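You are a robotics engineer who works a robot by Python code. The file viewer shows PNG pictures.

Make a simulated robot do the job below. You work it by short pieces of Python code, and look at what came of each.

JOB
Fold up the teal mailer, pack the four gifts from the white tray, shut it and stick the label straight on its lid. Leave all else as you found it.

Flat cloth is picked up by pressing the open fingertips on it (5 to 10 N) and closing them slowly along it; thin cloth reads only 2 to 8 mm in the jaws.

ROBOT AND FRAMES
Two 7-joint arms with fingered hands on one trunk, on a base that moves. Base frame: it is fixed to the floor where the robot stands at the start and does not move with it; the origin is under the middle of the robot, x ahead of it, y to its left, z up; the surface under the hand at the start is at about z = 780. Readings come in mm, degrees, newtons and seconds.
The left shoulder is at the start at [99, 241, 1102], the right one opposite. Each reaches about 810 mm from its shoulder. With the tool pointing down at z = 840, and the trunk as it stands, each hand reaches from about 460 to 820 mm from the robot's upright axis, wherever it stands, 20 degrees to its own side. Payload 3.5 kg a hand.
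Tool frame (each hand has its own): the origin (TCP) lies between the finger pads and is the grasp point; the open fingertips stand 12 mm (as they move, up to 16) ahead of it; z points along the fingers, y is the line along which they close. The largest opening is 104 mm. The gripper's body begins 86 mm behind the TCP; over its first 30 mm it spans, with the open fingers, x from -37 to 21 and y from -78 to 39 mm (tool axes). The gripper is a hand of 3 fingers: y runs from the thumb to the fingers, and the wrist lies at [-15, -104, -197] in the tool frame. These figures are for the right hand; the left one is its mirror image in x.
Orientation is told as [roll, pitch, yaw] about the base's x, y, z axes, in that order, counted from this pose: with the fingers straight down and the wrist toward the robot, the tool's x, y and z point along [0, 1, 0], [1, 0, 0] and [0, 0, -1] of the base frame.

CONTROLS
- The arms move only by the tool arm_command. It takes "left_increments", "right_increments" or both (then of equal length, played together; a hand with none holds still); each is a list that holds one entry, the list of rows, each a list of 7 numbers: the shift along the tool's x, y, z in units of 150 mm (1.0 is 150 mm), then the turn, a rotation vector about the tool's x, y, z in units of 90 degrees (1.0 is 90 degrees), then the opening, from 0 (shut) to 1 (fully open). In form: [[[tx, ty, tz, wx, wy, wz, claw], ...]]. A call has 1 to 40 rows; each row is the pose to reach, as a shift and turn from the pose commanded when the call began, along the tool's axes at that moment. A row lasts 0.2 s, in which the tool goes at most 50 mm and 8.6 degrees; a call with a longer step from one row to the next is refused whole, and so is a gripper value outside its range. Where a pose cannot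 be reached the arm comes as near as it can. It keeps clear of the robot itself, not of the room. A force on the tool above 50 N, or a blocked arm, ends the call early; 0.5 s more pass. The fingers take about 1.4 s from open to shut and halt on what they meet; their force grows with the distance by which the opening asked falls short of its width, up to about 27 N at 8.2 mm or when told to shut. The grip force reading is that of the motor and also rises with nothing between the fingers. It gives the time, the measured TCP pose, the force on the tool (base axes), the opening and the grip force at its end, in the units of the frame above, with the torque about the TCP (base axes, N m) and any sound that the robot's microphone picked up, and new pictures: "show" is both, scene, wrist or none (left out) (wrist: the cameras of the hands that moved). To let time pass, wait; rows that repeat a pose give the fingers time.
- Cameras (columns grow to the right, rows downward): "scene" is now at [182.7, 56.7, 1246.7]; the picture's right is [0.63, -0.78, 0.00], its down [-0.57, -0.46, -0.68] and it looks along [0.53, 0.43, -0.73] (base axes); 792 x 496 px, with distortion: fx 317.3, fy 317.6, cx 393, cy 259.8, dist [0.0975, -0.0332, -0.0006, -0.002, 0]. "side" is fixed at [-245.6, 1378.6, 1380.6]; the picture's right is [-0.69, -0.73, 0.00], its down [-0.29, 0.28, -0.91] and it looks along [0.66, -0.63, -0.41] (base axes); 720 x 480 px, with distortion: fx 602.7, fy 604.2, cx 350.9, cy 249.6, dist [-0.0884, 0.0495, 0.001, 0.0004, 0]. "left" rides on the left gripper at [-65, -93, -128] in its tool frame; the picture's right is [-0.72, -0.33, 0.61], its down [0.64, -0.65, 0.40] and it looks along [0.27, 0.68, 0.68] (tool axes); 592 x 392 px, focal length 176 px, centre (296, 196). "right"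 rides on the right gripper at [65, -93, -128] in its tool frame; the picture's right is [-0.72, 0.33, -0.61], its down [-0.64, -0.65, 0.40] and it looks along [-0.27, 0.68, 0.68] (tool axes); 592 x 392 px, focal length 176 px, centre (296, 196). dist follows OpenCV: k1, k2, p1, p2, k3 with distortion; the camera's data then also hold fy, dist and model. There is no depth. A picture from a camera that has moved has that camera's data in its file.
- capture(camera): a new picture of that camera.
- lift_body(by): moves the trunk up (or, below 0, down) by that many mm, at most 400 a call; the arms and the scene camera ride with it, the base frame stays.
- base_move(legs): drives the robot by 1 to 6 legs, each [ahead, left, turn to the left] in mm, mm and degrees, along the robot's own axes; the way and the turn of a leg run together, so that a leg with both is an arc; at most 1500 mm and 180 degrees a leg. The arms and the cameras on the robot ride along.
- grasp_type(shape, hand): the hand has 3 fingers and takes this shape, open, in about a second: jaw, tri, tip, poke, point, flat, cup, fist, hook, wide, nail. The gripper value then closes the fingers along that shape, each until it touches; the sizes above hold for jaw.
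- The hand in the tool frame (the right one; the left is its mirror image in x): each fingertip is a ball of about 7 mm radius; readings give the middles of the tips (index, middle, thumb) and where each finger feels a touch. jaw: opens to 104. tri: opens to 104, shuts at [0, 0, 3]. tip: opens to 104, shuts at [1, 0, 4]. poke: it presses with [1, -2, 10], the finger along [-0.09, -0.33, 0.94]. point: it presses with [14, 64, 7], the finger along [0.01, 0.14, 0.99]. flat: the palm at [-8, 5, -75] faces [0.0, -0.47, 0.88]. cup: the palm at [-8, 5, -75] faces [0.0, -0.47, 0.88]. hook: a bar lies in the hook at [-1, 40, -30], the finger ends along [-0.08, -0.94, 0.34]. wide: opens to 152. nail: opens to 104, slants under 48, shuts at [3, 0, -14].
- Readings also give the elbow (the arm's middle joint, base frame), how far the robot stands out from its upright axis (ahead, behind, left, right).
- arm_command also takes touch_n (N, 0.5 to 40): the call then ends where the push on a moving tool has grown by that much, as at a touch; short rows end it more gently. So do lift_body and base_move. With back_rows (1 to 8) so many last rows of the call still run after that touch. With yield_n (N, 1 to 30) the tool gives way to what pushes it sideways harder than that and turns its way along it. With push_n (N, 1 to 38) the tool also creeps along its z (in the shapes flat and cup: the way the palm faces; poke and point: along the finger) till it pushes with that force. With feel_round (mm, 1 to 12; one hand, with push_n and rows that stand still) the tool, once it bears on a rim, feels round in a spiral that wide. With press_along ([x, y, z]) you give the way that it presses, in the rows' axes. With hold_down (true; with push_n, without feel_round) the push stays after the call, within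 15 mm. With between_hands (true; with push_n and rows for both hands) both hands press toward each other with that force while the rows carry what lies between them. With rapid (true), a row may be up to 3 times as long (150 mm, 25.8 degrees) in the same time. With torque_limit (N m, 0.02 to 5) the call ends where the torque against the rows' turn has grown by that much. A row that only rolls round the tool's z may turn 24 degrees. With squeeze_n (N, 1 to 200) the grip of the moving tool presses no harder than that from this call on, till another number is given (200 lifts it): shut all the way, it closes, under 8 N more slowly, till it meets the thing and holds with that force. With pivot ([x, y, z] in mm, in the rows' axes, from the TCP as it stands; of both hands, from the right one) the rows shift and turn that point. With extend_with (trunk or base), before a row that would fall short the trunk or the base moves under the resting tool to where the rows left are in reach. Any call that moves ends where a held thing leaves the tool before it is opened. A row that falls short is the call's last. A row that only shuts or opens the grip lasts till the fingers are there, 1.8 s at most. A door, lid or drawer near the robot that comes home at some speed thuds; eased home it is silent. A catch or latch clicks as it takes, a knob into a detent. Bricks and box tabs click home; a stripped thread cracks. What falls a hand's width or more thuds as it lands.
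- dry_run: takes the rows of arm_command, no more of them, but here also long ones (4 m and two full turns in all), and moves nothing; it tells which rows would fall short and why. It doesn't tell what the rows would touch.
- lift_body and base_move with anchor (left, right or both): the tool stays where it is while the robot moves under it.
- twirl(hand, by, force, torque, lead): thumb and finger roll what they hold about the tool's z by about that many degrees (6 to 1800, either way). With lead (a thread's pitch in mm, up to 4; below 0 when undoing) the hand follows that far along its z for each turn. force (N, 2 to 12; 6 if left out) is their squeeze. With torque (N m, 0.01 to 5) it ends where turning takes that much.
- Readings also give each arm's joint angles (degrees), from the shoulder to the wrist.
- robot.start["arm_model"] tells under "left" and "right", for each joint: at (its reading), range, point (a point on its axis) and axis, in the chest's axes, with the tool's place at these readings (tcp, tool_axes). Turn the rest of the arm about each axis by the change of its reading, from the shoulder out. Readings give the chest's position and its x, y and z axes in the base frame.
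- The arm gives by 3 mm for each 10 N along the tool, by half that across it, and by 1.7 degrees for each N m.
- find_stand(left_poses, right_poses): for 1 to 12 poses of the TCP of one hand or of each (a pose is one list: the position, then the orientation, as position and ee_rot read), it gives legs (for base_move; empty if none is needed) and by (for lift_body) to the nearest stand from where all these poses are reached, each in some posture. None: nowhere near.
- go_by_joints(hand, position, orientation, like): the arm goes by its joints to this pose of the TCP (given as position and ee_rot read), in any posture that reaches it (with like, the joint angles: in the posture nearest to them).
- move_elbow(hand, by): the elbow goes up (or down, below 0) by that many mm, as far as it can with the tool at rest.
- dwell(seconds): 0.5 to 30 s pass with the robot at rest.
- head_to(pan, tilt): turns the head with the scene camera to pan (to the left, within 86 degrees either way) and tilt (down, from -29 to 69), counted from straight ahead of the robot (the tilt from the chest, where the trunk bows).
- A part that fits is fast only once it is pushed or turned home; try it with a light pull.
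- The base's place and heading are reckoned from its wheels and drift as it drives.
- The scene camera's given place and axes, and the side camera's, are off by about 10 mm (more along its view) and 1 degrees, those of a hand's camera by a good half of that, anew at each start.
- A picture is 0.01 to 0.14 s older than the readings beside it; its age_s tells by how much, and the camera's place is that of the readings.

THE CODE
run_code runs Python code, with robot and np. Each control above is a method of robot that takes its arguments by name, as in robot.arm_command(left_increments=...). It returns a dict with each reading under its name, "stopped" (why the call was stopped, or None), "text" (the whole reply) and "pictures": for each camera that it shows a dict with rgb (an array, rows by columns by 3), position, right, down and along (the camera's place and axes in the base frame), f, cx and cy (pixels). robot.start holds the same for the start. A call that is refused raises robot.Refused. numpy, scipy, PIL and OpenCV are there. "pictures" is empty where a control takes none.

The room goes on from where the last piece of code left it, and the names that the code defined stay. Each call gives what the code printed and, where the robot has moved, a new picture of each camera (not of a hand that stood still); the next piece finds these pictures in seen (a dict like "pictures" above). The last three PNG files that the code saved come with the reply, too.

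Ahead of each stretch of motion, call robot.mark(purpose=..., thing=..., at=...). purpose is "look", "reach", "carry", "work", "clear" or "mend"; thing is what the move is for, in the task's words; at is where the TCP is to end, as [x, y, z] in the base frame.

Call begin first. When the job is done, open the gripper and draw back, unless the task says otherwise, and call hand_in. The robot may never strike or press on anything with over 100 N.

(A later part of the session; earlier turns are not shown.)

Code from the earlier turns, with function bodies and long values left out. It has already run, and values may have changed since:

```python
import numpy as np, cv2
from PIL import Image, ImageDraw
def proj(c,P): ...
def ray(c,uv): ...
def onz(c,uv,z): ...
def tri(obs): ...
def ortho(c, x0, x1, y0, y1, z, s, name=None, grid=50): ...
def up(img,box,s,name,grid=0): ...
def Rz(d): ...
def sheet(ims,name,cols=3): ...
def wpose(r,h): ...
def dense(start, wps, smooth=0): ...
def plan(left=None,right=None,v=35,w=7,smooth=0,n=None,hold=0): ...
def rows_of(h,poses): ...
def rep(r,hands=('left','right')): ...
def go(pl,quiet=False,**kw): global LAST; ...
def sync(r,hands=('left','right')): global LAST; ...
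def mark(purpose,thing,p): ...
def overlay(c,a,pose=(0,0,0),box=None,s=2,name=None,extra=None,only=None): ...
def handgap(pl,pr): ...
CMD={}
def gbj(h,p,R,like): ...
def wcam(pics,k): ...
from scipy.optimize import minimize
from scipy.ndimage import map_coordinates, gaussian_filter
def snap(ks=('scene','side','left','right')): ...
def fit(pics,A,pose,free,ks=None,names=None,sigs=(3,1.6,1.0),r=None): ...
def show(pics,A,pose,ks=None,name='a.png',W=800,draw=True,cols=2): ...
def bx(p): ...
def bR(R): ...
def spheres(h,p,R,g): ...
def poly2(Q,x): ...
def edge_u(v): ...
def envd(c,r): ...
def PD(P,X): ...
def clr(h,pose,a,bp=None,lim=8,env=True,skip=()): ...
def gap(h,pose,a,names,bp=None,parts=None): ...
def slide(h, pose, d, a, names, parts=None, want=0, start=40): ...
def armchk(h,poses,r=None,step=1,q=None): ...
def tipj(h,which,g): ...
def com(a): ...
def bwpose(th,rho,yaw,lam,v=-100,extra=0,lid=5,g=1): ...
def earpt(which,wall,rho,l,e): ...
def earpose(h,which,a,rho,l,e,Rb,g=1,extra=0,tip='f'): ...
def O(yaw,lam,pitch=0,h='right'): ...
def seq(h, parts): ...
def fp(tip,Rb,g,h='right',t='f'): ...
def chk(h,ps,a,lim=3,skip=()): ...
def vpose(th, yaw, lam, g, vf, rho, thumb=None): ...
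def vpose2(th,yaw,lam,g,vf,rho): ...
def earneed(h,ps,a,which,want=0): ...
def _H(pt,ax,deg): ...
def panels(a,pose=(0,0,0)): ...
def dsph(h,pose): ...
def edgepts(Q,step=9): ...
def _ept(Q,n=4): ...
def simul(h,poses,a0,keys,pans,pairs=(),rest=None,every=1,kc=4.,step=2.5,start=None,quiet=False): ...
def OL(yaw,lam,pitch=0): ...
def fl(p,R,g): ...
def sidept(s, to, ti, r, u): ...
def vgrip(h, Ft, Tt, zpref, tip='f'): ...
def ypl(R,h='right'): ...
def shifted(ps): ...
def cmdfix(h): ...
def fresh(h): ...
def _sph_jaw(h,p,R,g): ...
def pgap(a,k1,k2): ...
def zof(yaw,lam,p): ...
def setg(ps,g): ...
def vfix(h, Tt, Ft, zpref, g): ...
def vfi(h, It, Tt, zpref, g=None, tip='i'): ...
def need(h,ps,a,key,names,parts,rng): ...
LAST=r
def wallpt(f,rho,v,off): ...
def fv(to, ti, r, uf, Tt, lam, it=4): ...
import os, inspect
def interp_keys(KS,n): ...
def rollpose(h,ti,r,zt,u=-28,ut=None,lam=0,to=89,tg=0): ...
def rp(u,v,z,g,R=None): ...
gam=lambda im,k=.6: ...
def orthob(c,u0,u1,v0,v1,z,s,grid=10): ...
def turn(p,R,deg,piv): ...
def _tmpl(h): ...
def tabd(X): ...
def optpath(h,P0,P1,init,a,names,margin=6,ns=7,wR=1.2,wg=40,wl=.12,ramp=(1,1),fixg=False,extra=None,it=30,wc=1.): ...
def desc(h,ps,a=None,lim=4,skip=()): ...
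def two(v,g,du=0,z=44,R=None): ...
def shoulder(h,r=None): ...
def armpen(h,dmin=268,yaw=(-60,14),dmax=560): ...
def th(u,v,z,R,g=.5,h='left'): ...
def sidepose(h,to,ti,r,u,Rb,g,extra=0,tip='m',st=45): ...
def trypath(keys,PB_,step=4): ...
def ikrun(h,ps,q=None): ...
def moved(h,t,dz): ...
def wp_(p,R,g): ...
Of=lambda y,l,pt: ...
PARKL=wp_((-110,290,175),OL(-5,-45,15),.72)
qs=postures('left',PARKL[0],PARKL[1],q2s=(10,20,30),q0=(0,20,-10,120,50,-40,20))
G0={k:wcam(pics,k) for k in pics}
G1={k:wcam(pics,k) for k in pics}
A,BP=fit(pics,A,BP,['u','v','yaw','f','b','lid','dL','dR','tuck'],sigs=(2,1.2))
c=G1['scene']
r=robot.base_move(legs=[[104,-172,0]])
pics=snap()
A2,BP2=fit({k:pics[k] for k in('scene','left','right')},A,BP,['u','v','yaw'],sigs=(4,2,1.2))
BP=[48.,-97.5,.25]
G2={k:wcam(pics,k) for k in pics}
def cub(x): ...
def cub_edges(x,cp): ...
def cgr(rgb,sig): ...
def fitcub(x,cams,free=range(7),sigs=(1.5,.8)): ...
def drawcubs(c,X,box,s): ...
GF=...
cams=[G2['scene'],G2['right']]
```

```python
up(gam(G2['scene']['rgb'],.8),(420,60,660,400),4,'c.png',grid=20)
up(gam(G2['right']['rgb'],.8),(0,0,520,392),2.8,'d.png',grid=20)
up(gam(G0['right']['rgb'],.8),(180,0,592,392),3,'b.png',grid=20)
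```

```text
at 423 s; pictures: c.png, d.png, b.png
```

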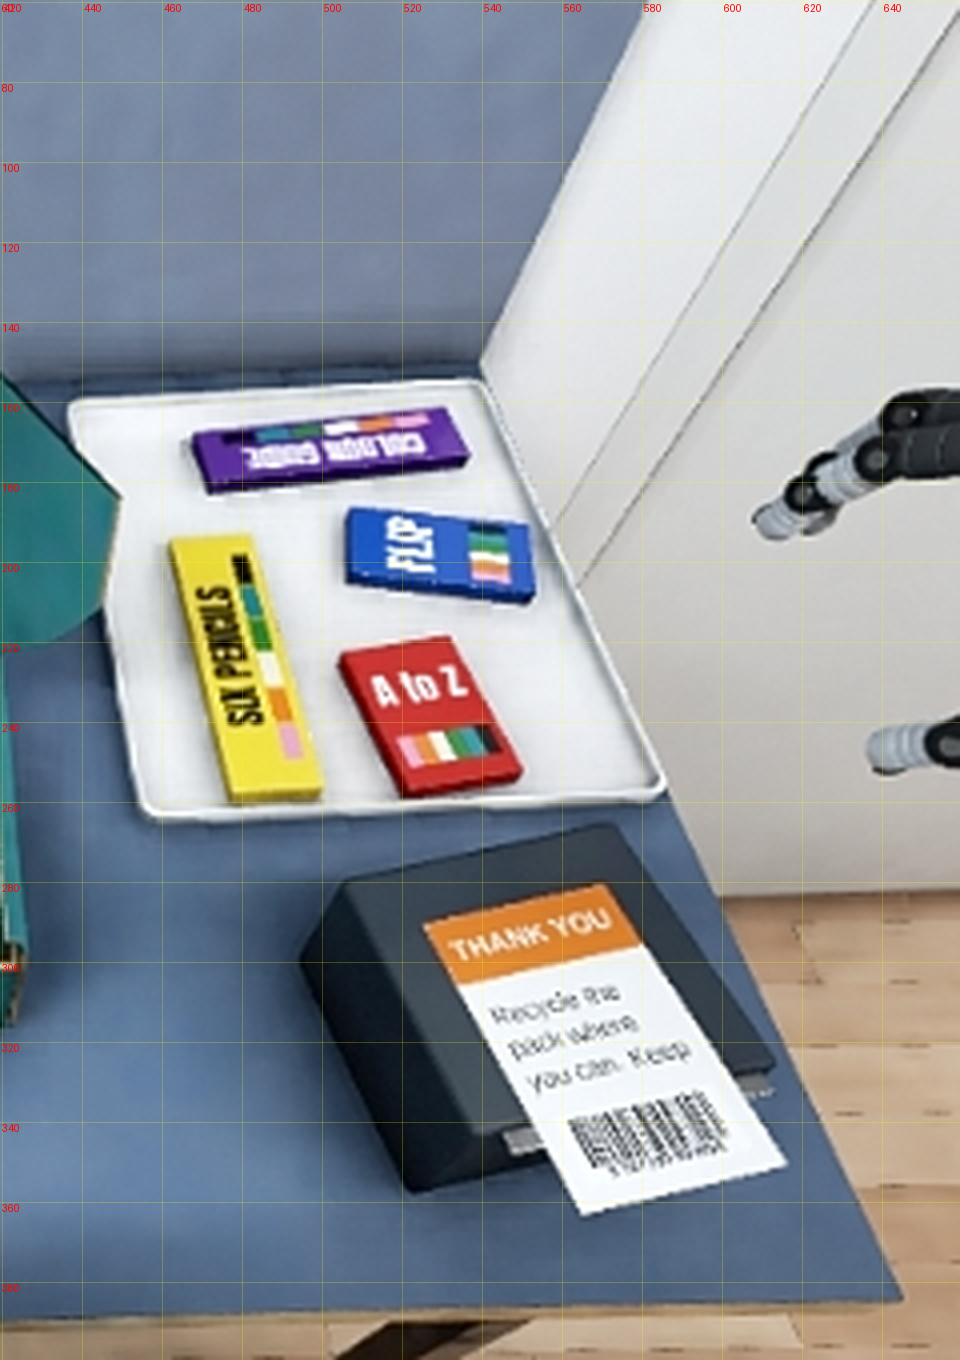

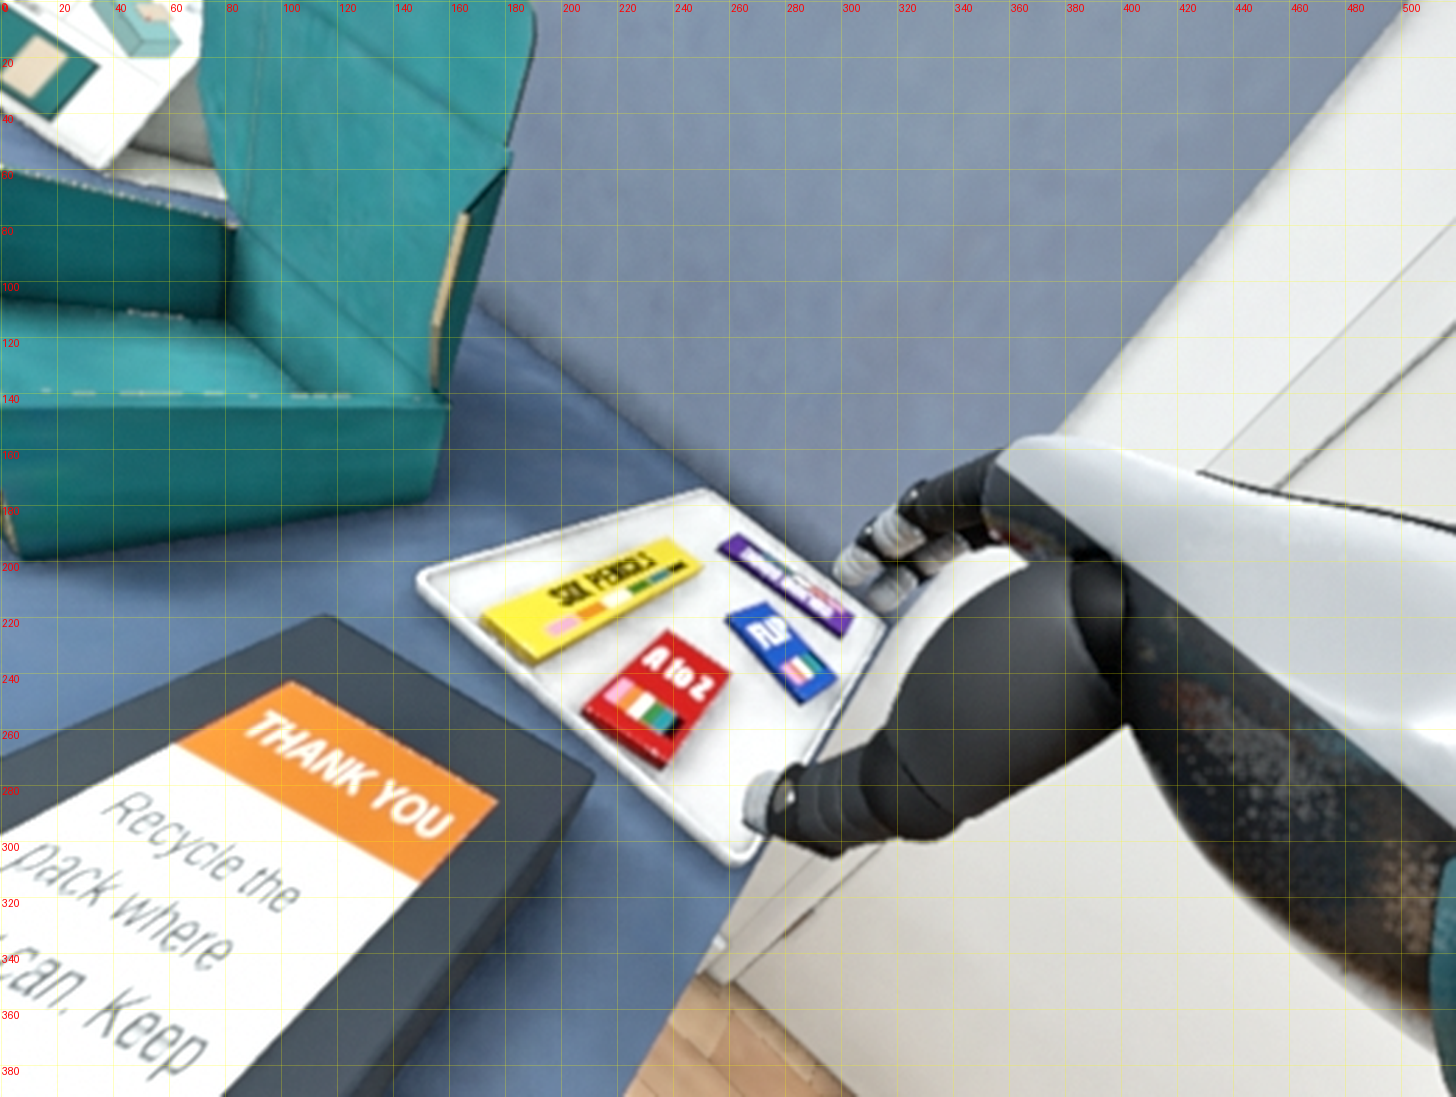

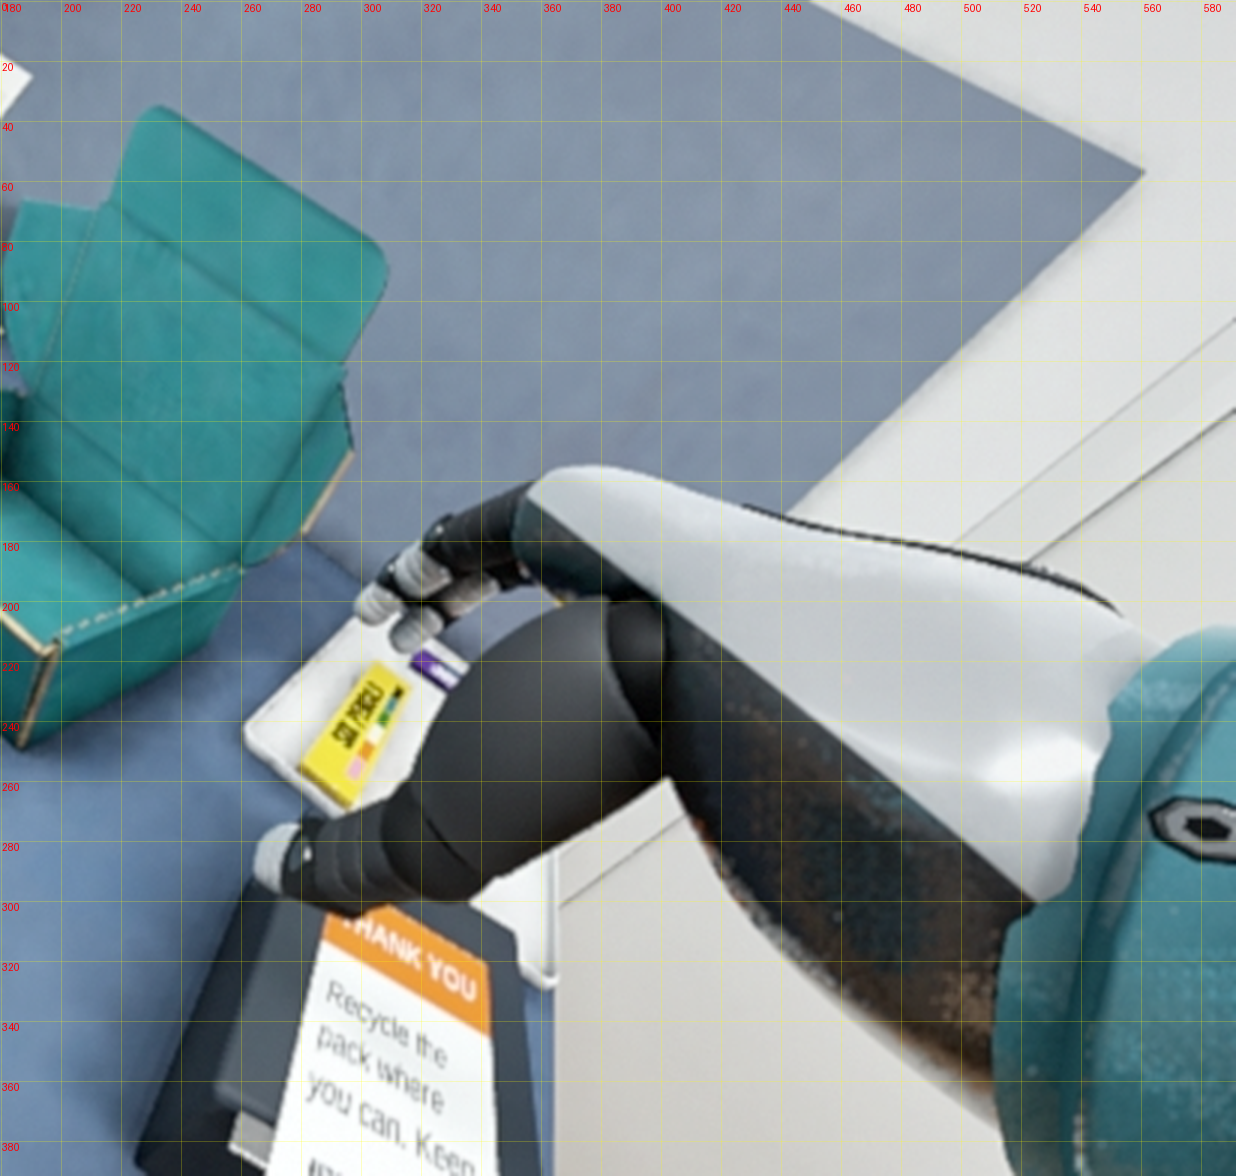

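```python
S_,R_c,R_o,S_o,L_c=G2['scene'],G2['right'],G0['right'],G1['scene'],G2['left']
print('wall foot scene',np.round(onz(S_,[(539.5,149.5),(470,152.5),(425,154)],0)).tolist())
print('wall foot right',np.round(onz(R_c,[(171,109),(240,166),(290,198)],0)).tolist())
def planeof(c,a,b):
    r_=ray(c,[a,b]);n=np.cross(r_[0],r_[1]);n/=np.linalg.norm(n);return n,n@c['position']
pls=[planeof(S_,(540,149),(580,62)),planeof(R_c,(376,153),(499,4)),planeof(R_o,(442,170),(560,57))]
for z in(50,300):
    M_=np.array([p[0][:2] for p in pls]);b_=np.array([p[1]-p[0][2]*z for p in pls]);print('partition edge',z,np.round(np.linalg.lstsq(M_,b_,rcond=None)[0]))
for nm,obs in {'tray FL':[(S_,(436.5,159.5)),(R_c,(251,173.5))],'tray NL':[(S_,(455,264)),(R_c,(147.5,205))],'tray NR':[(S_,(586,258)),(R_c,(263,309))],'tray FR':[(S_,(539.5,154)),(R_c,(316,223))],
 'disp FL':[(S_,(505.5,279.5)),(R_c,(116,218.5))],'disp FR':[(S_,(572,264.5)),(R_c,(212,276.5)),(R_o,(350.5,310.5))],'disp NL':[(S_,(538,343)),(R_o,(251,362))],
 'lab FL':[(S_,(525,290)),(R_c,(103.5,243)),],'lab FR':[(S_,(570.3,280.3)),(R_c,(177.3,285.8)),(R_o,(341.7,320.7))],'or L':[(S_,(534,305.3)),(R_c,(62,265.3)),(R_o,(286.3,312))],'or R':[(S_,(580,295.5)),(R_c,(149,314.3)),(R_o,(342.5,344.7))]}.items():
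    p,e=tri(obs);print(nm,np.round(p,1),[x.tolist() for x in e])
up(gam(L_c['rgb'],.8),(470,170,592,270),8,'b.png',grid=10)
up(gam(S_o['rgb'],.8),(570,210,720,310),7,'c.png',grid=10)
```

```text
wall foot scene [[417.0, -535.0, 0.0], [413.0, -363.0, 0.0], [410.0, -251.0, 0.0]]
wall foot right [[400.0, 138.0, 0.0], [390.0, -218.0, 0.0], [433.0, -408.0, 0.0]]
partition edge 50 [ 408. -531.]
partition edge 300 [ 419. -534.]
tray FL [ 371.7 -274.7   14.2] [[-0.0, 0.1], [0.1, -0.0]]
tray NL [  79.4 -287.6    8.1] [[0.0, -0.4], [-0.5, 0.3]]
tray NR [  86.6 -534.5   11.2] [[-0.0, 0.4], [0.4, -0.5]]
tray FR [ 388.5 -524.1   10.8] [[0.2, -0.3], [-0.2, 0.1]]
disp FL [   6.7 -350.9   72.5] [[0.0, 0.3], [0.5, -0.3]]
disp FR [  34.2 -465.2   69.4] [[-0.4, 1.4], [0.7, 0.5], [0.6, -1.6]]
disp NL [ -98.1 -375.9   69.3] [[-0.3, 1.0], [1.6, -1.4]]
lab FL [ -14.2 -376.5   74.8] [[0.1, 0.5], [1.0, -0.7]]
lab FR [   3.2 -451.6   73.3] [[-0.2, 0.8], [0.2, 0.6], [0.4, -1.2]]
or L [ -41.4 -383.    73.5] [[-0.6, 1.4], [0.2, 0.4], [1.6, -1.5]]
or R [ -24.  -457.3   73.7] [[-0.3, 0.8], [0.1, 0.9], [0.6, -1.5]]
at 423 s; pictures: b.png, c.png
```

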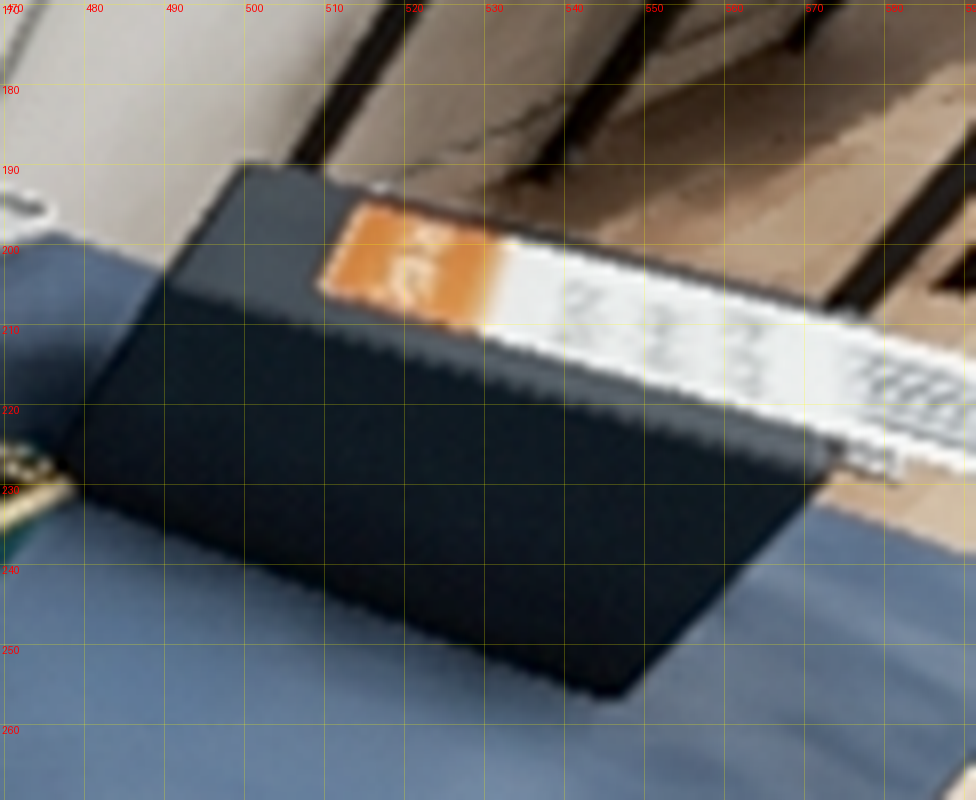

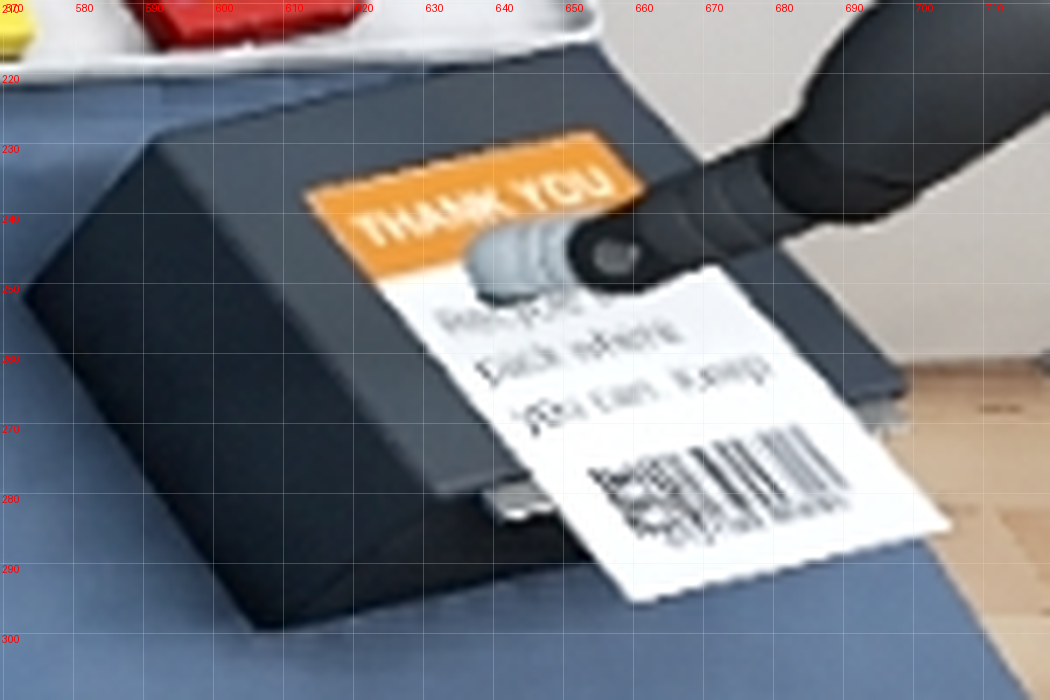

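```python
DISP=np.array([(7,-351),(-101,-376),(-73,-493),(34,-466)],float)
LABQ=np.array([(-14,-376.5),(-126,-403),(-109,-478),(3,-451.6)],float)
PICK={'red':(GF['red'][2]+90,.72),'blue':(GF['blue'][2]-90,.66),'yellow':(GF['yellow'][2]+90,.62),'purple':(GF['purple'][2]-90,.54)}
def pickpose(k,z=14.,g=None):
    x=GF[k];R=O(PICK[k][0],0,0);return (np.array([x[0],x[1],z])-R@np.array([-1.2,0,0]),R,PICK[k][1] if g is None else g)
PLACE={'red':((0,-44),90,0),'blue':((0,38),90,0),'yellow':((0,-2),0,11),'purple':((0,-2),0,23.5)}
def placepose(k,dz=0,g=0.):
    (u,v),yaw,z=PLACE[k];R=bR(O(yaw,0,0));return (bx((u,v,14+z+dz))-R@np.array([-1.2,0,0]),R,g)
for k in PICK:
    for nm,p in(('pick',pickpose(k)),('place',placepose(k,0,GF[k][4]/104+.08))):
        rr=robot.dry_run(right_increments=rows_of('right',[p]));Q,E,Z=ikrun('right',dense(CMD['right'],[p])[::15]+[p])
        print(k,nm,rr['text'].split('\n')[0][:150],np.round(Q[-1]).astype(int),round(E[-1],1),clr('right',p,A,lim=15,skip=('base','table','tray')))
```

```text
red pick every row is in reach [ 57  29 -33  56  80 -93 -91] 0.0 {}
red place every row is in reach [ 47  10 -51  87  59 -76 -40] 0.0 {'wrist/dR': -17.7, 'thumbbase/iR': 13.9}
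blue pick every row is in reach [ 47  21 -23  72  15 -68  26] 0.0 {}
blue place every row is in reach [ 51  -2 -55  75  55 -72 -37] 0.0 {'finger/iL': 13.8, 'fingerbase/iL': 13.8}
yellow pick every row is in reach [ 61  19 -37  50  76 -85 -82] 0.0 {}
yellow place every row is in reach [ 29 -13 -51  94 -21 -93  48] 0.0 {}
purple pick every row is in reach [ 76   6 -27  12  34 -41 -11] 0.4 {}
purple place every row is in reach [ 31 -12 -52  96 -19 -95  48] 0.0 {}
at 423 s; pictures: scene, side
```

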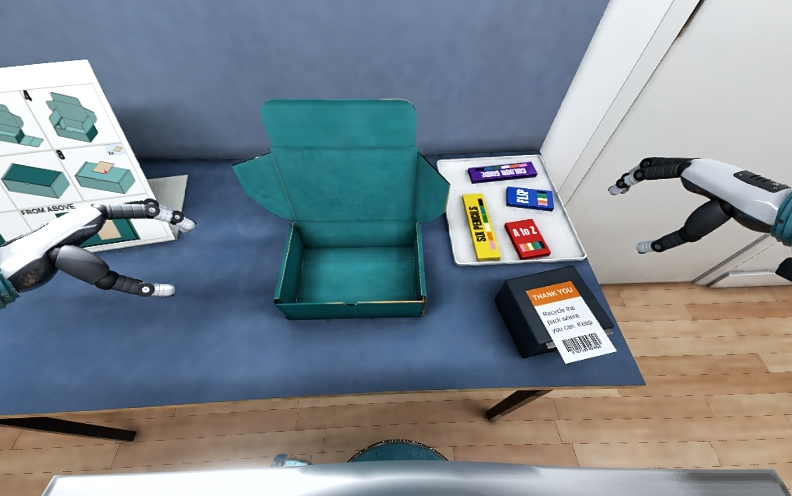

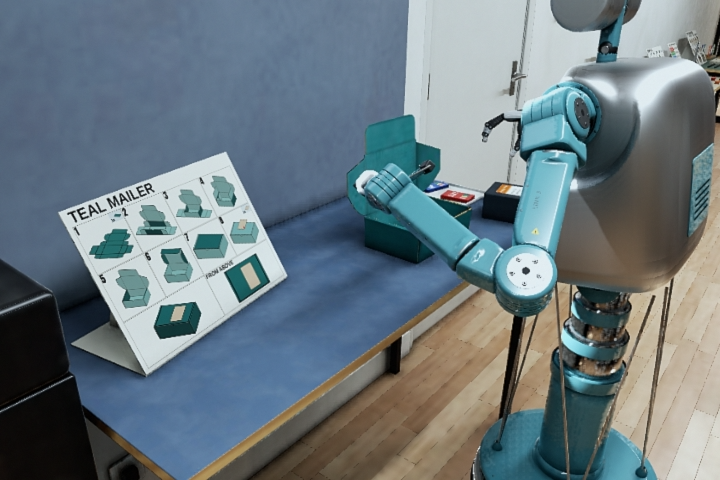

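```python
PLACE={'red':((0,42),90,0),'blue':((0,-42),0,0),'yellow':((0,0),0,11),'purple':((0,0),0,23.5)}
def giftpts(k,pose):
    p,R,g=pose;L,Wd=GF[k][3:5];return np.array([p+R@np.array([-1.2+a*L/2,b*Wd/2,z]) for a in np.linspace(-1,1,7) for b in(-1,0,1) for z in(0,11.5)])
def chkall(ps,k=None,lim=8,skip=('base','table','tray'),h='right',others=()):
    worst={}
    for i,p in enumerate(ps):
        c=clr(h,p,A,lim=lim,skip=skip)
        if k:
            X=giftpts(k,p)
            for n,P in panels(A,BP).items():
                if n!='base':
                    d=PD(P,X).min()-1.2
                    if d<lim:c['gift/'+n]=round(d,1)
            d=min(envd(x,0)['disp'] for x in X)
            if d<15:c['gift/disp']=round(d,1)
        for o in others:
            T_,B_=cub(GF[o]);d=min(np.hypot(poly2(T_[:,:2],s[:2]),max(s[2]-GF[o][5],0))-r_ for s,r_,n in spheres(h,*p))
            if d<lim:c['hand/'+o]=round(d,1)
        d=handgap(CMD['left'],p)[0] if h=='right' else 99
        if d<30:c['left hand']=d
        for kk,v in c.items():
            if v<worst.get(kk,(1e9,))[0]:worst[kk]=(float(v),i)
    print('clear:',worst)
pk=pickpose('red',23)
w=[(np.array([118,-455,95.]),O(75,-3,6),.72),(pk[0]+[0,0,25],pk[1],.72),pk]
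pl=plan(right=w,v=34,w=7.5,smooth=8);chkall(pl['right'],others=GF);Q,E,Z=ikrun('right',pl['right']);print(len(Q),np.round(Q[-1]),E.max(),Z[-1])
mark('reach','red gift (A to Z)',pickpose('red')[0])
r=go(pl)
pics=snap(('scene','right'));c=wcam(pics,'right');c2=wcam(pics,'scene')
sheet([drawcubs(c,GF.values(),(170,100,420,340),3.4),drawcubs(c2,GF.values(),(435,145,595,275),5.5)],'d.png',2)
```

```text
clear: {}
14 [ 57.  30. -34.  57.  81. -94. -90.] 0.003870809555984927 226.6660740645555
t 426.6 stopped: None | right joints allow a turn about the tool's z of: [260.0, -40.0]
  right p [ 133.3 -435.    23.4] err [-2.3  1.1  0.4] 0.2 F [-0.3  0.1 -0.4] M [-0.05  0.04 -0.02] w 72.8 0.1 
     tips [[120.1, -393.1, 19.5], [136.8, -389.9, 21.0], [141.2, -478.9, 20.6]] q [57, 31, -36, 58, 83, -93, -90] elb [-114. -558.  230.]
at 427 s; pictures: scene, right, side, d.png
```

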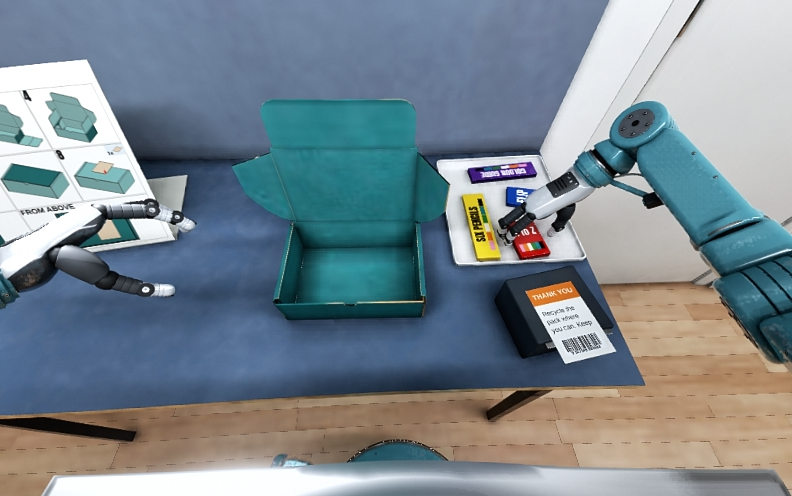

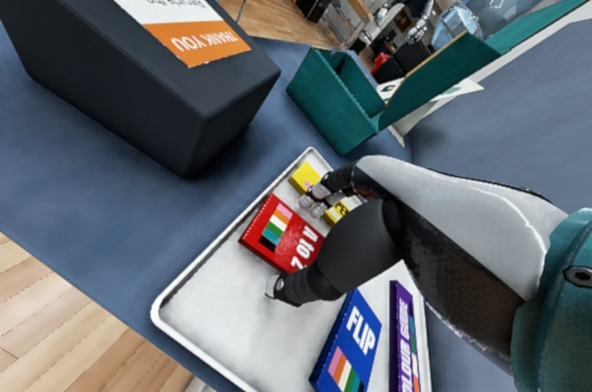

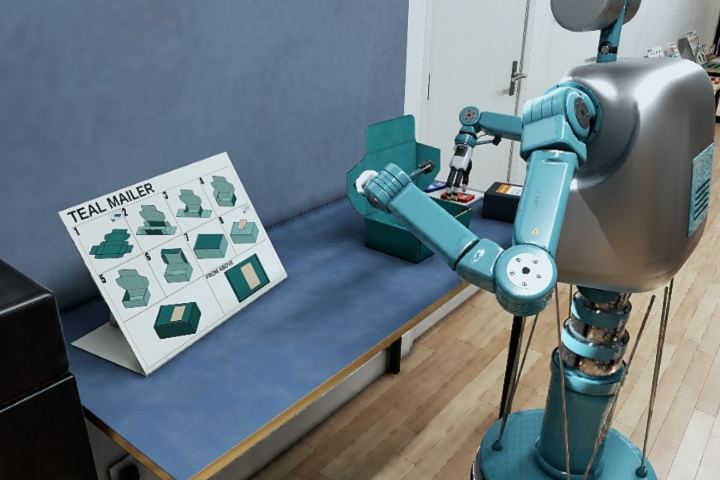

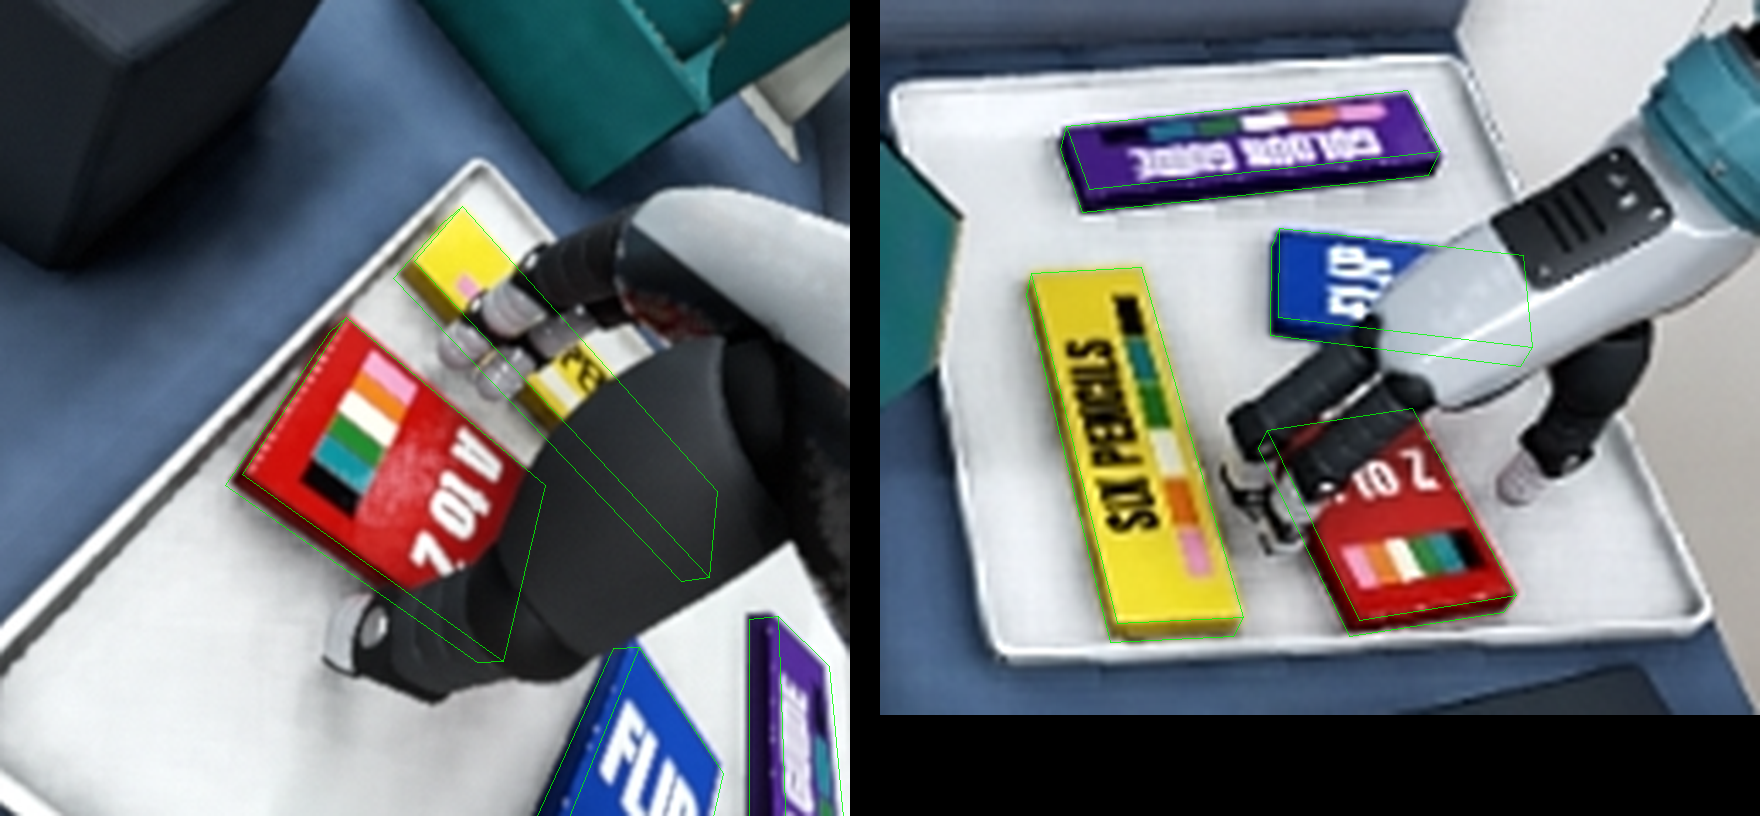

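```python
pk=pickpose('red',10)
r=go(plan(right=[pk],n=4),touch_n=2.5)
zf=wpose(LAST,'right')[0][2];print('floor touch at',zf,r['stopped'])
if r['stopped']:
    pc=cmdfix('right');CMD['right']=(pc,CMD['right'][1],.72)
p=np.r_[CMD['right'][0][:2],zf+.6]
r=go({'right':[(p,CMD['right'][1],.3)]*2},squeeze_n=10)
```

```text
t 427.9 stopped: stopped in row 4 (right hand): the force on the tool changed by as much as was asked; the commanded pose now lies on the row's line, as far along as the tool got | right joints allow a turn about the tool's z of: [260.0, -40.0] / stopped in row 4 (right hand): the force on the tool changed by as much as was asked; the commanded pose now lies on the row's line, as far along as the tool got
  right p [ 134.8 -435.8   15.6] err [0. 0. 0.] 0.0 F [-0.6 -1.1  2.5] M [ 0.06  0.   -0.02] w 73.2 0.2 {'right_touch': [None, [-9.0, 44.4, 12.0], None]}
     tips [[121.7, -393.9, 11.8], [138.7, -389.9, 11.6], [142.6, -479.7, 12.7]] q [58, 30, -36, 56, 82, -92, -91] elb [-115. -554.  229.]
floor touch at 15.600000000000021 stopped in row 4 (right hand): the force on the tool changed by as much as was asked; the commanded pose now lies on the row's line, as far along as the tool got
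cmd right [[134.9, -435.4, 16.0], [134.3, -437.1, 16.2], [135.1, -436.3, 16.1]] was [ 134.8 -435.8   15.6]
t 429.2 stopped: None | right joints allow a turn about the tool's z of: [260.0, -40.0]
  right p [ 134.8 -435.8   15.8] err [ 0.   0.5 -0.4] 0.1 F [ 0.6 -0.1  2.1] M [ 0.08  0.   -0.02] w 52.6 10.2 {'right_touch': [[6.6, 27.8, 4.1], [-10.0, 30.2, 7.6], [-0.5, -30.1, 2.8]]}
     tips [[124.0, -404.1, 11.3], [140.2, -401.4, 11.7], [140.2, -470.9, 12.3]] q [58, 30, -36, 56, 82, -92, -91] elb [-115. -554.  229.]
at 429 s; pictures: scene, right, side
```

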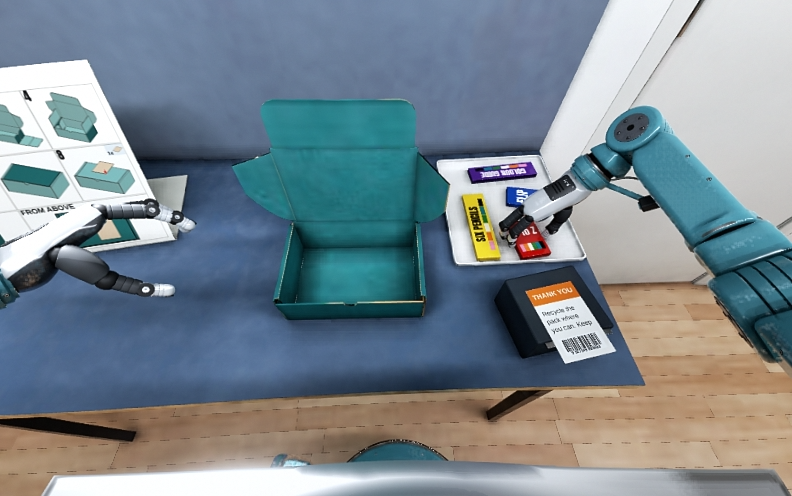

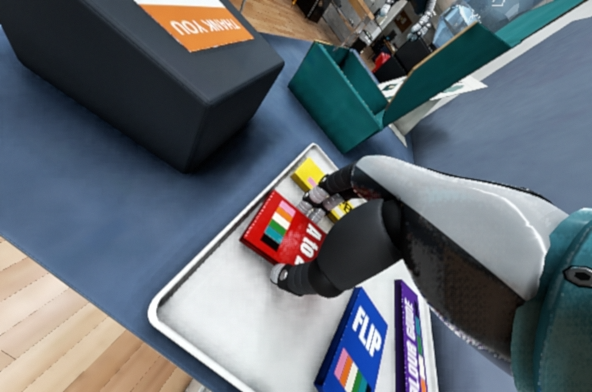

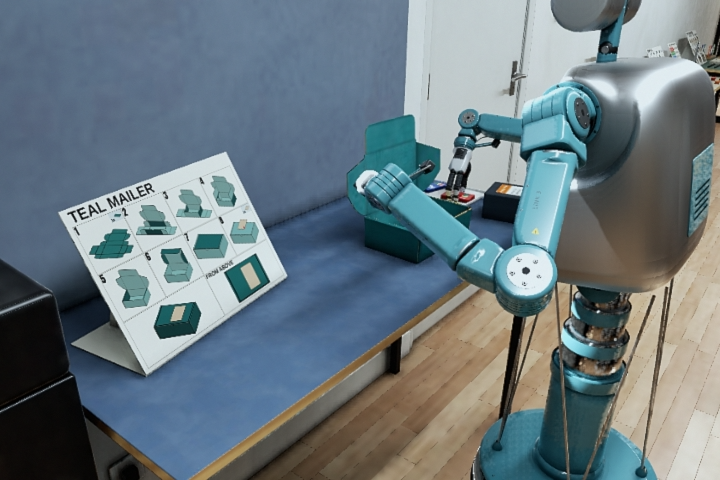

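```python
ZF=15.8
def placepose(k,dz=0,g=0.):
    (u,v),yaw,z=PLACE[k];R=bR(O(yaw,0,0));return (bx((u,v,ZF-1+z+dz))-R@np.array([-1.2,0,0]),R,g)
g_=CMD['right'][2];p0,R0_,_=CMD['right'];pp=placepose('red',8,g_)
w=[(p0+[-3,2,35],R0_,g_),(np.array([70,-385,112.]),O(90,0,0),g_),(np.array([22,-280,116.]),O(78,0,0),g_),(np.array([28,-160,116.]),O(80,0,0),g_),(pp[0]+[-4,-8,88],pp[1],g_),(pp[0]+[0,0,40],pp[1],g_),pp]
pl=plan(right=w,v=33,w=7,smooth=10);chkall(pl['right'],'red',lim=12);Q,E,Z=ikrun('right',pl['right']);print(len(Q),np.round(Q[-1]),E.max(),Z[-1])
```

```text
clear: {}
18 [ 53.  -2. -56.  75.  55. -72. -36.] 0.0040785118917812235 182.8003852359726
at 429 s; pictures: none, as the robot has not moved
```

```python
def setdown(k,pl):
    mark('carry',NAME[k],placepose(k)[0])
    r=go(pl)
    if r['stopped'] or r['right_grasp_force']<5: return r
    r=go(plan(right=[placepose(k,-7,CMD['right'][2])],n=5),touch_n=2.)
    if r['stopped']: CMD['right']=(cmdfix('right'),pl['right'][-1][1],CMD['right'][2])
    return r
NAME={'red':'red gift (A to Z)','blue':'blue gift (FLIP)','yellow':'yellow gift (SIX PENCILS)','purple':'purple gift (COLOUR GUIDE)'}
r=setdown('red',pl)
```

```text
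t 433.4 stopped: None | right joints allow a turn about the tool's z of: [80.0, -50.0]
  right p [ 45.6 -53.9  21.3] err [-1.   1.6 -1.5] 0.4 F [ 0.7 -0.4 -0.4] M [0.02 0.01 0.  ] w 52.1 10.1 {'right_touch': [[6.2, 28.6, 3.7], [-10.8, 27.6, 4.2], [1.0, -30.0, 3.3]]}
     tips [[38.6, -21.9, 17.6], [56.3, -20.8, 17.2], [44.5, -89.5, 18.4]] q [55, -1, -60, 75, 59, -69, -34] elb [-101. -384.  188.]
t 434.7 stopped: stopped in row 4 (right hand): the force on the tool changed by as much as was asked; the commanded pose now lies on the row's line, as far along as the tool got | right joints allow a turn about the tool's z of: [80.0, -50.0] / stopped in row 4 (right hand): the force on the tool changed by as much as was asked; the commanded pose now lies on the row's line, as far along as the tool got
  right p [ 46.9 -55.4  16.8] err [0. 0. 0.] 0.0 F [ 0.6 -0.5  0.4] M [ 0.06  0.   -0.01] w 52.1 10.0 {'right_touch': [[6.2, 28.0, 5.0], [-9.5, 28.1, 5.2], [-0.2, -30.1, 3.1]]}
     tips [[40.1, -23.3, 13.2], [57.7, -22.3, 12.7], [45.7, -91.0, 14.3]] q [55, -1, -60, 74, 59, -68, -35] elb [-102. -385.  185.]
cmd right [[45.8, -55.9, 14.8], [45.3, -55.7, 15.3], [46.2, -55.2, 14.7]] was [ 46.9 -55.4  16.8]
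at 435 s; pictures: scene, right, side
```

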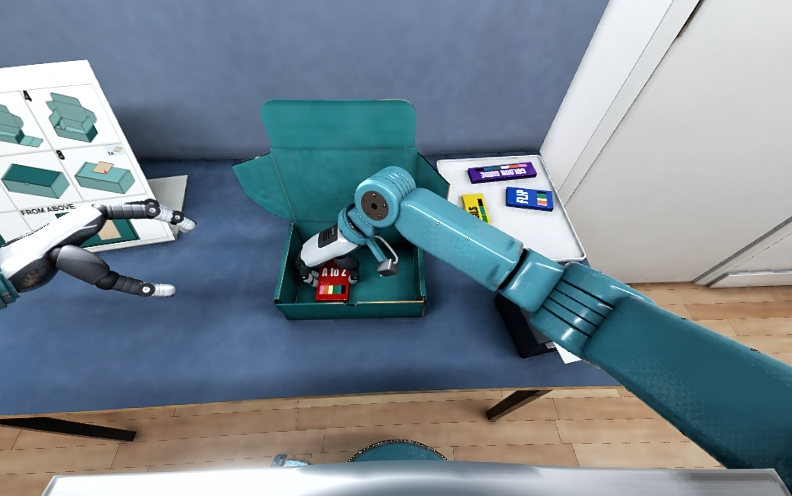

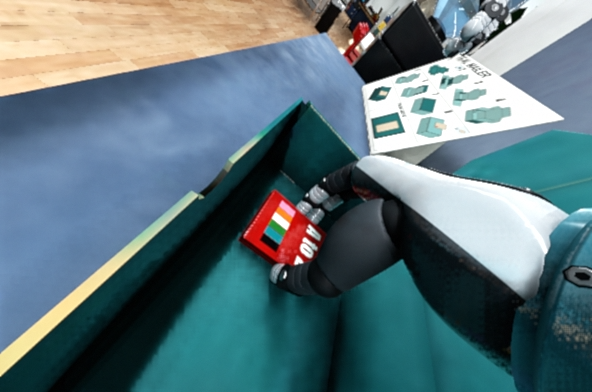

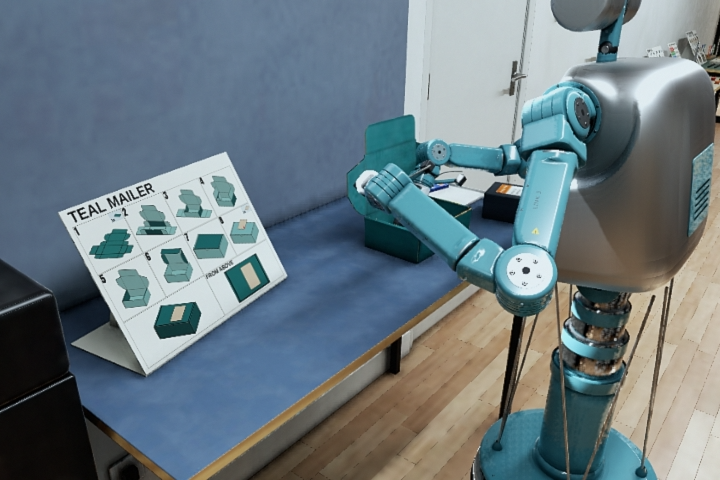

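```python
def release_and_fetch(k0,k1,mid,gopen):
    p0,R0_,_=CMD['right'];rel=[(p0+[0,0,.7],R0_,gopen)]*2
    g1=PICK[k1][1];pk=pickpose(k1,ZF+6)
    w=[(p0+[0,0,30],R0_,gopen),(np.r_[p0[:2],100.]+[-6,0,0],R0_,gopen)]+[(np.array(p,float),R,g1) for p,R in mid]+[(pk[0]+[0,0,28],pk[1],g1),pk]
    c_=CMD['right'];CMD['right']=rel[-1];ps=plan(right=w,v=36,w=7.5,smooth=10)['right'];CMD['right']=c_
    chkall(ps,lim=10,others=[k for k in LEFT_ if k!=k0]);Q,E,Z=ikrun('right',ps);print(len(Q),np.round(Q[-1]),round(E.max(),1),round(Z[-1]),round(Q[:,3].max()))
    return rel,ps
LEFT_=['blue','yellow','purple']
rel,ps=release_and_fetch('red','blue',[((22,-170,118),O(62,0,0)),((35,-290,118),O(38,0,0)),((130,-400,100),O(10,0,0))],.63)
```

```text
clear: {'finger/iL': (7.4, 0), 'fingerbase/iL': (7.4, 0), 'finger/dR': (-1.1, 9), 'fingerbase/dR': (-1.1, 9)}
20 [ 50.  26. -32.  73.  20. -68.  32.] 0.0 195 128
at 435 s; pictures: none, as the robot has not moved
```

```python
rel,ps=release_and_fetch('red','blue',[((12,-170,116),O(64,0,0)),((8,-290,116),O(44,0,0)),((110,-400,104),O(14,0,0))],.63)
def fetch(k0,k1,rel,ps):
    mark('clear',NAME[k0],ps[3][0]);r=go({'right':rel},quiet=True)
    mark('reach',NAME[k1],pickpose(k1,ZF)[0]);r=go({'right':ps})
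    pics=snap(('scene','right'));c=wcam(pics,'right');c2=wcam(pics,'scene')
    sheet([drawcubs(c,[GF[k] for k in LEFT_],(170,100,420,340),3.4),drawcubs(c2,[GF[k] for k in LEFT_],(435,145,595,275),5.5)],'d.png',2);return r
bad=[clr('right',p,A,lim=4,skip=('base','table','tray')) for p in ps];print([b for b in bad if b])
if not any(bad): r=fetch('red','blue',rel,ps)
```

```text
clear: {'finger/iL': (7.4, 0), 'fingerbase/iL': (7.4, 0)}
20 [ 50.  26. -32.  73.  20. -68.  32.] 0.0 195 133
[]
t 440.5 stopped: None | right joints allow a turn about the tool's z of: [70.0, -70.0]
  right p [ 248.3 -462.8   22.6] err [-0.1  3.6  0.8] 0.4 F [-0.3  0.5 -0.2] M [ 0.02 -0.01 -0.02] w 69.3 0.0 
     tips [[289.9, -465.3, 18.8], [285.8, -481.6, 17.9], [207.2, -454.7, 19.1]] q [50, 26, -32, 73, 20, -68, 32] elb [-123. -533.  195.]
at 441 s; pictures: scene, right, side, d.png
```

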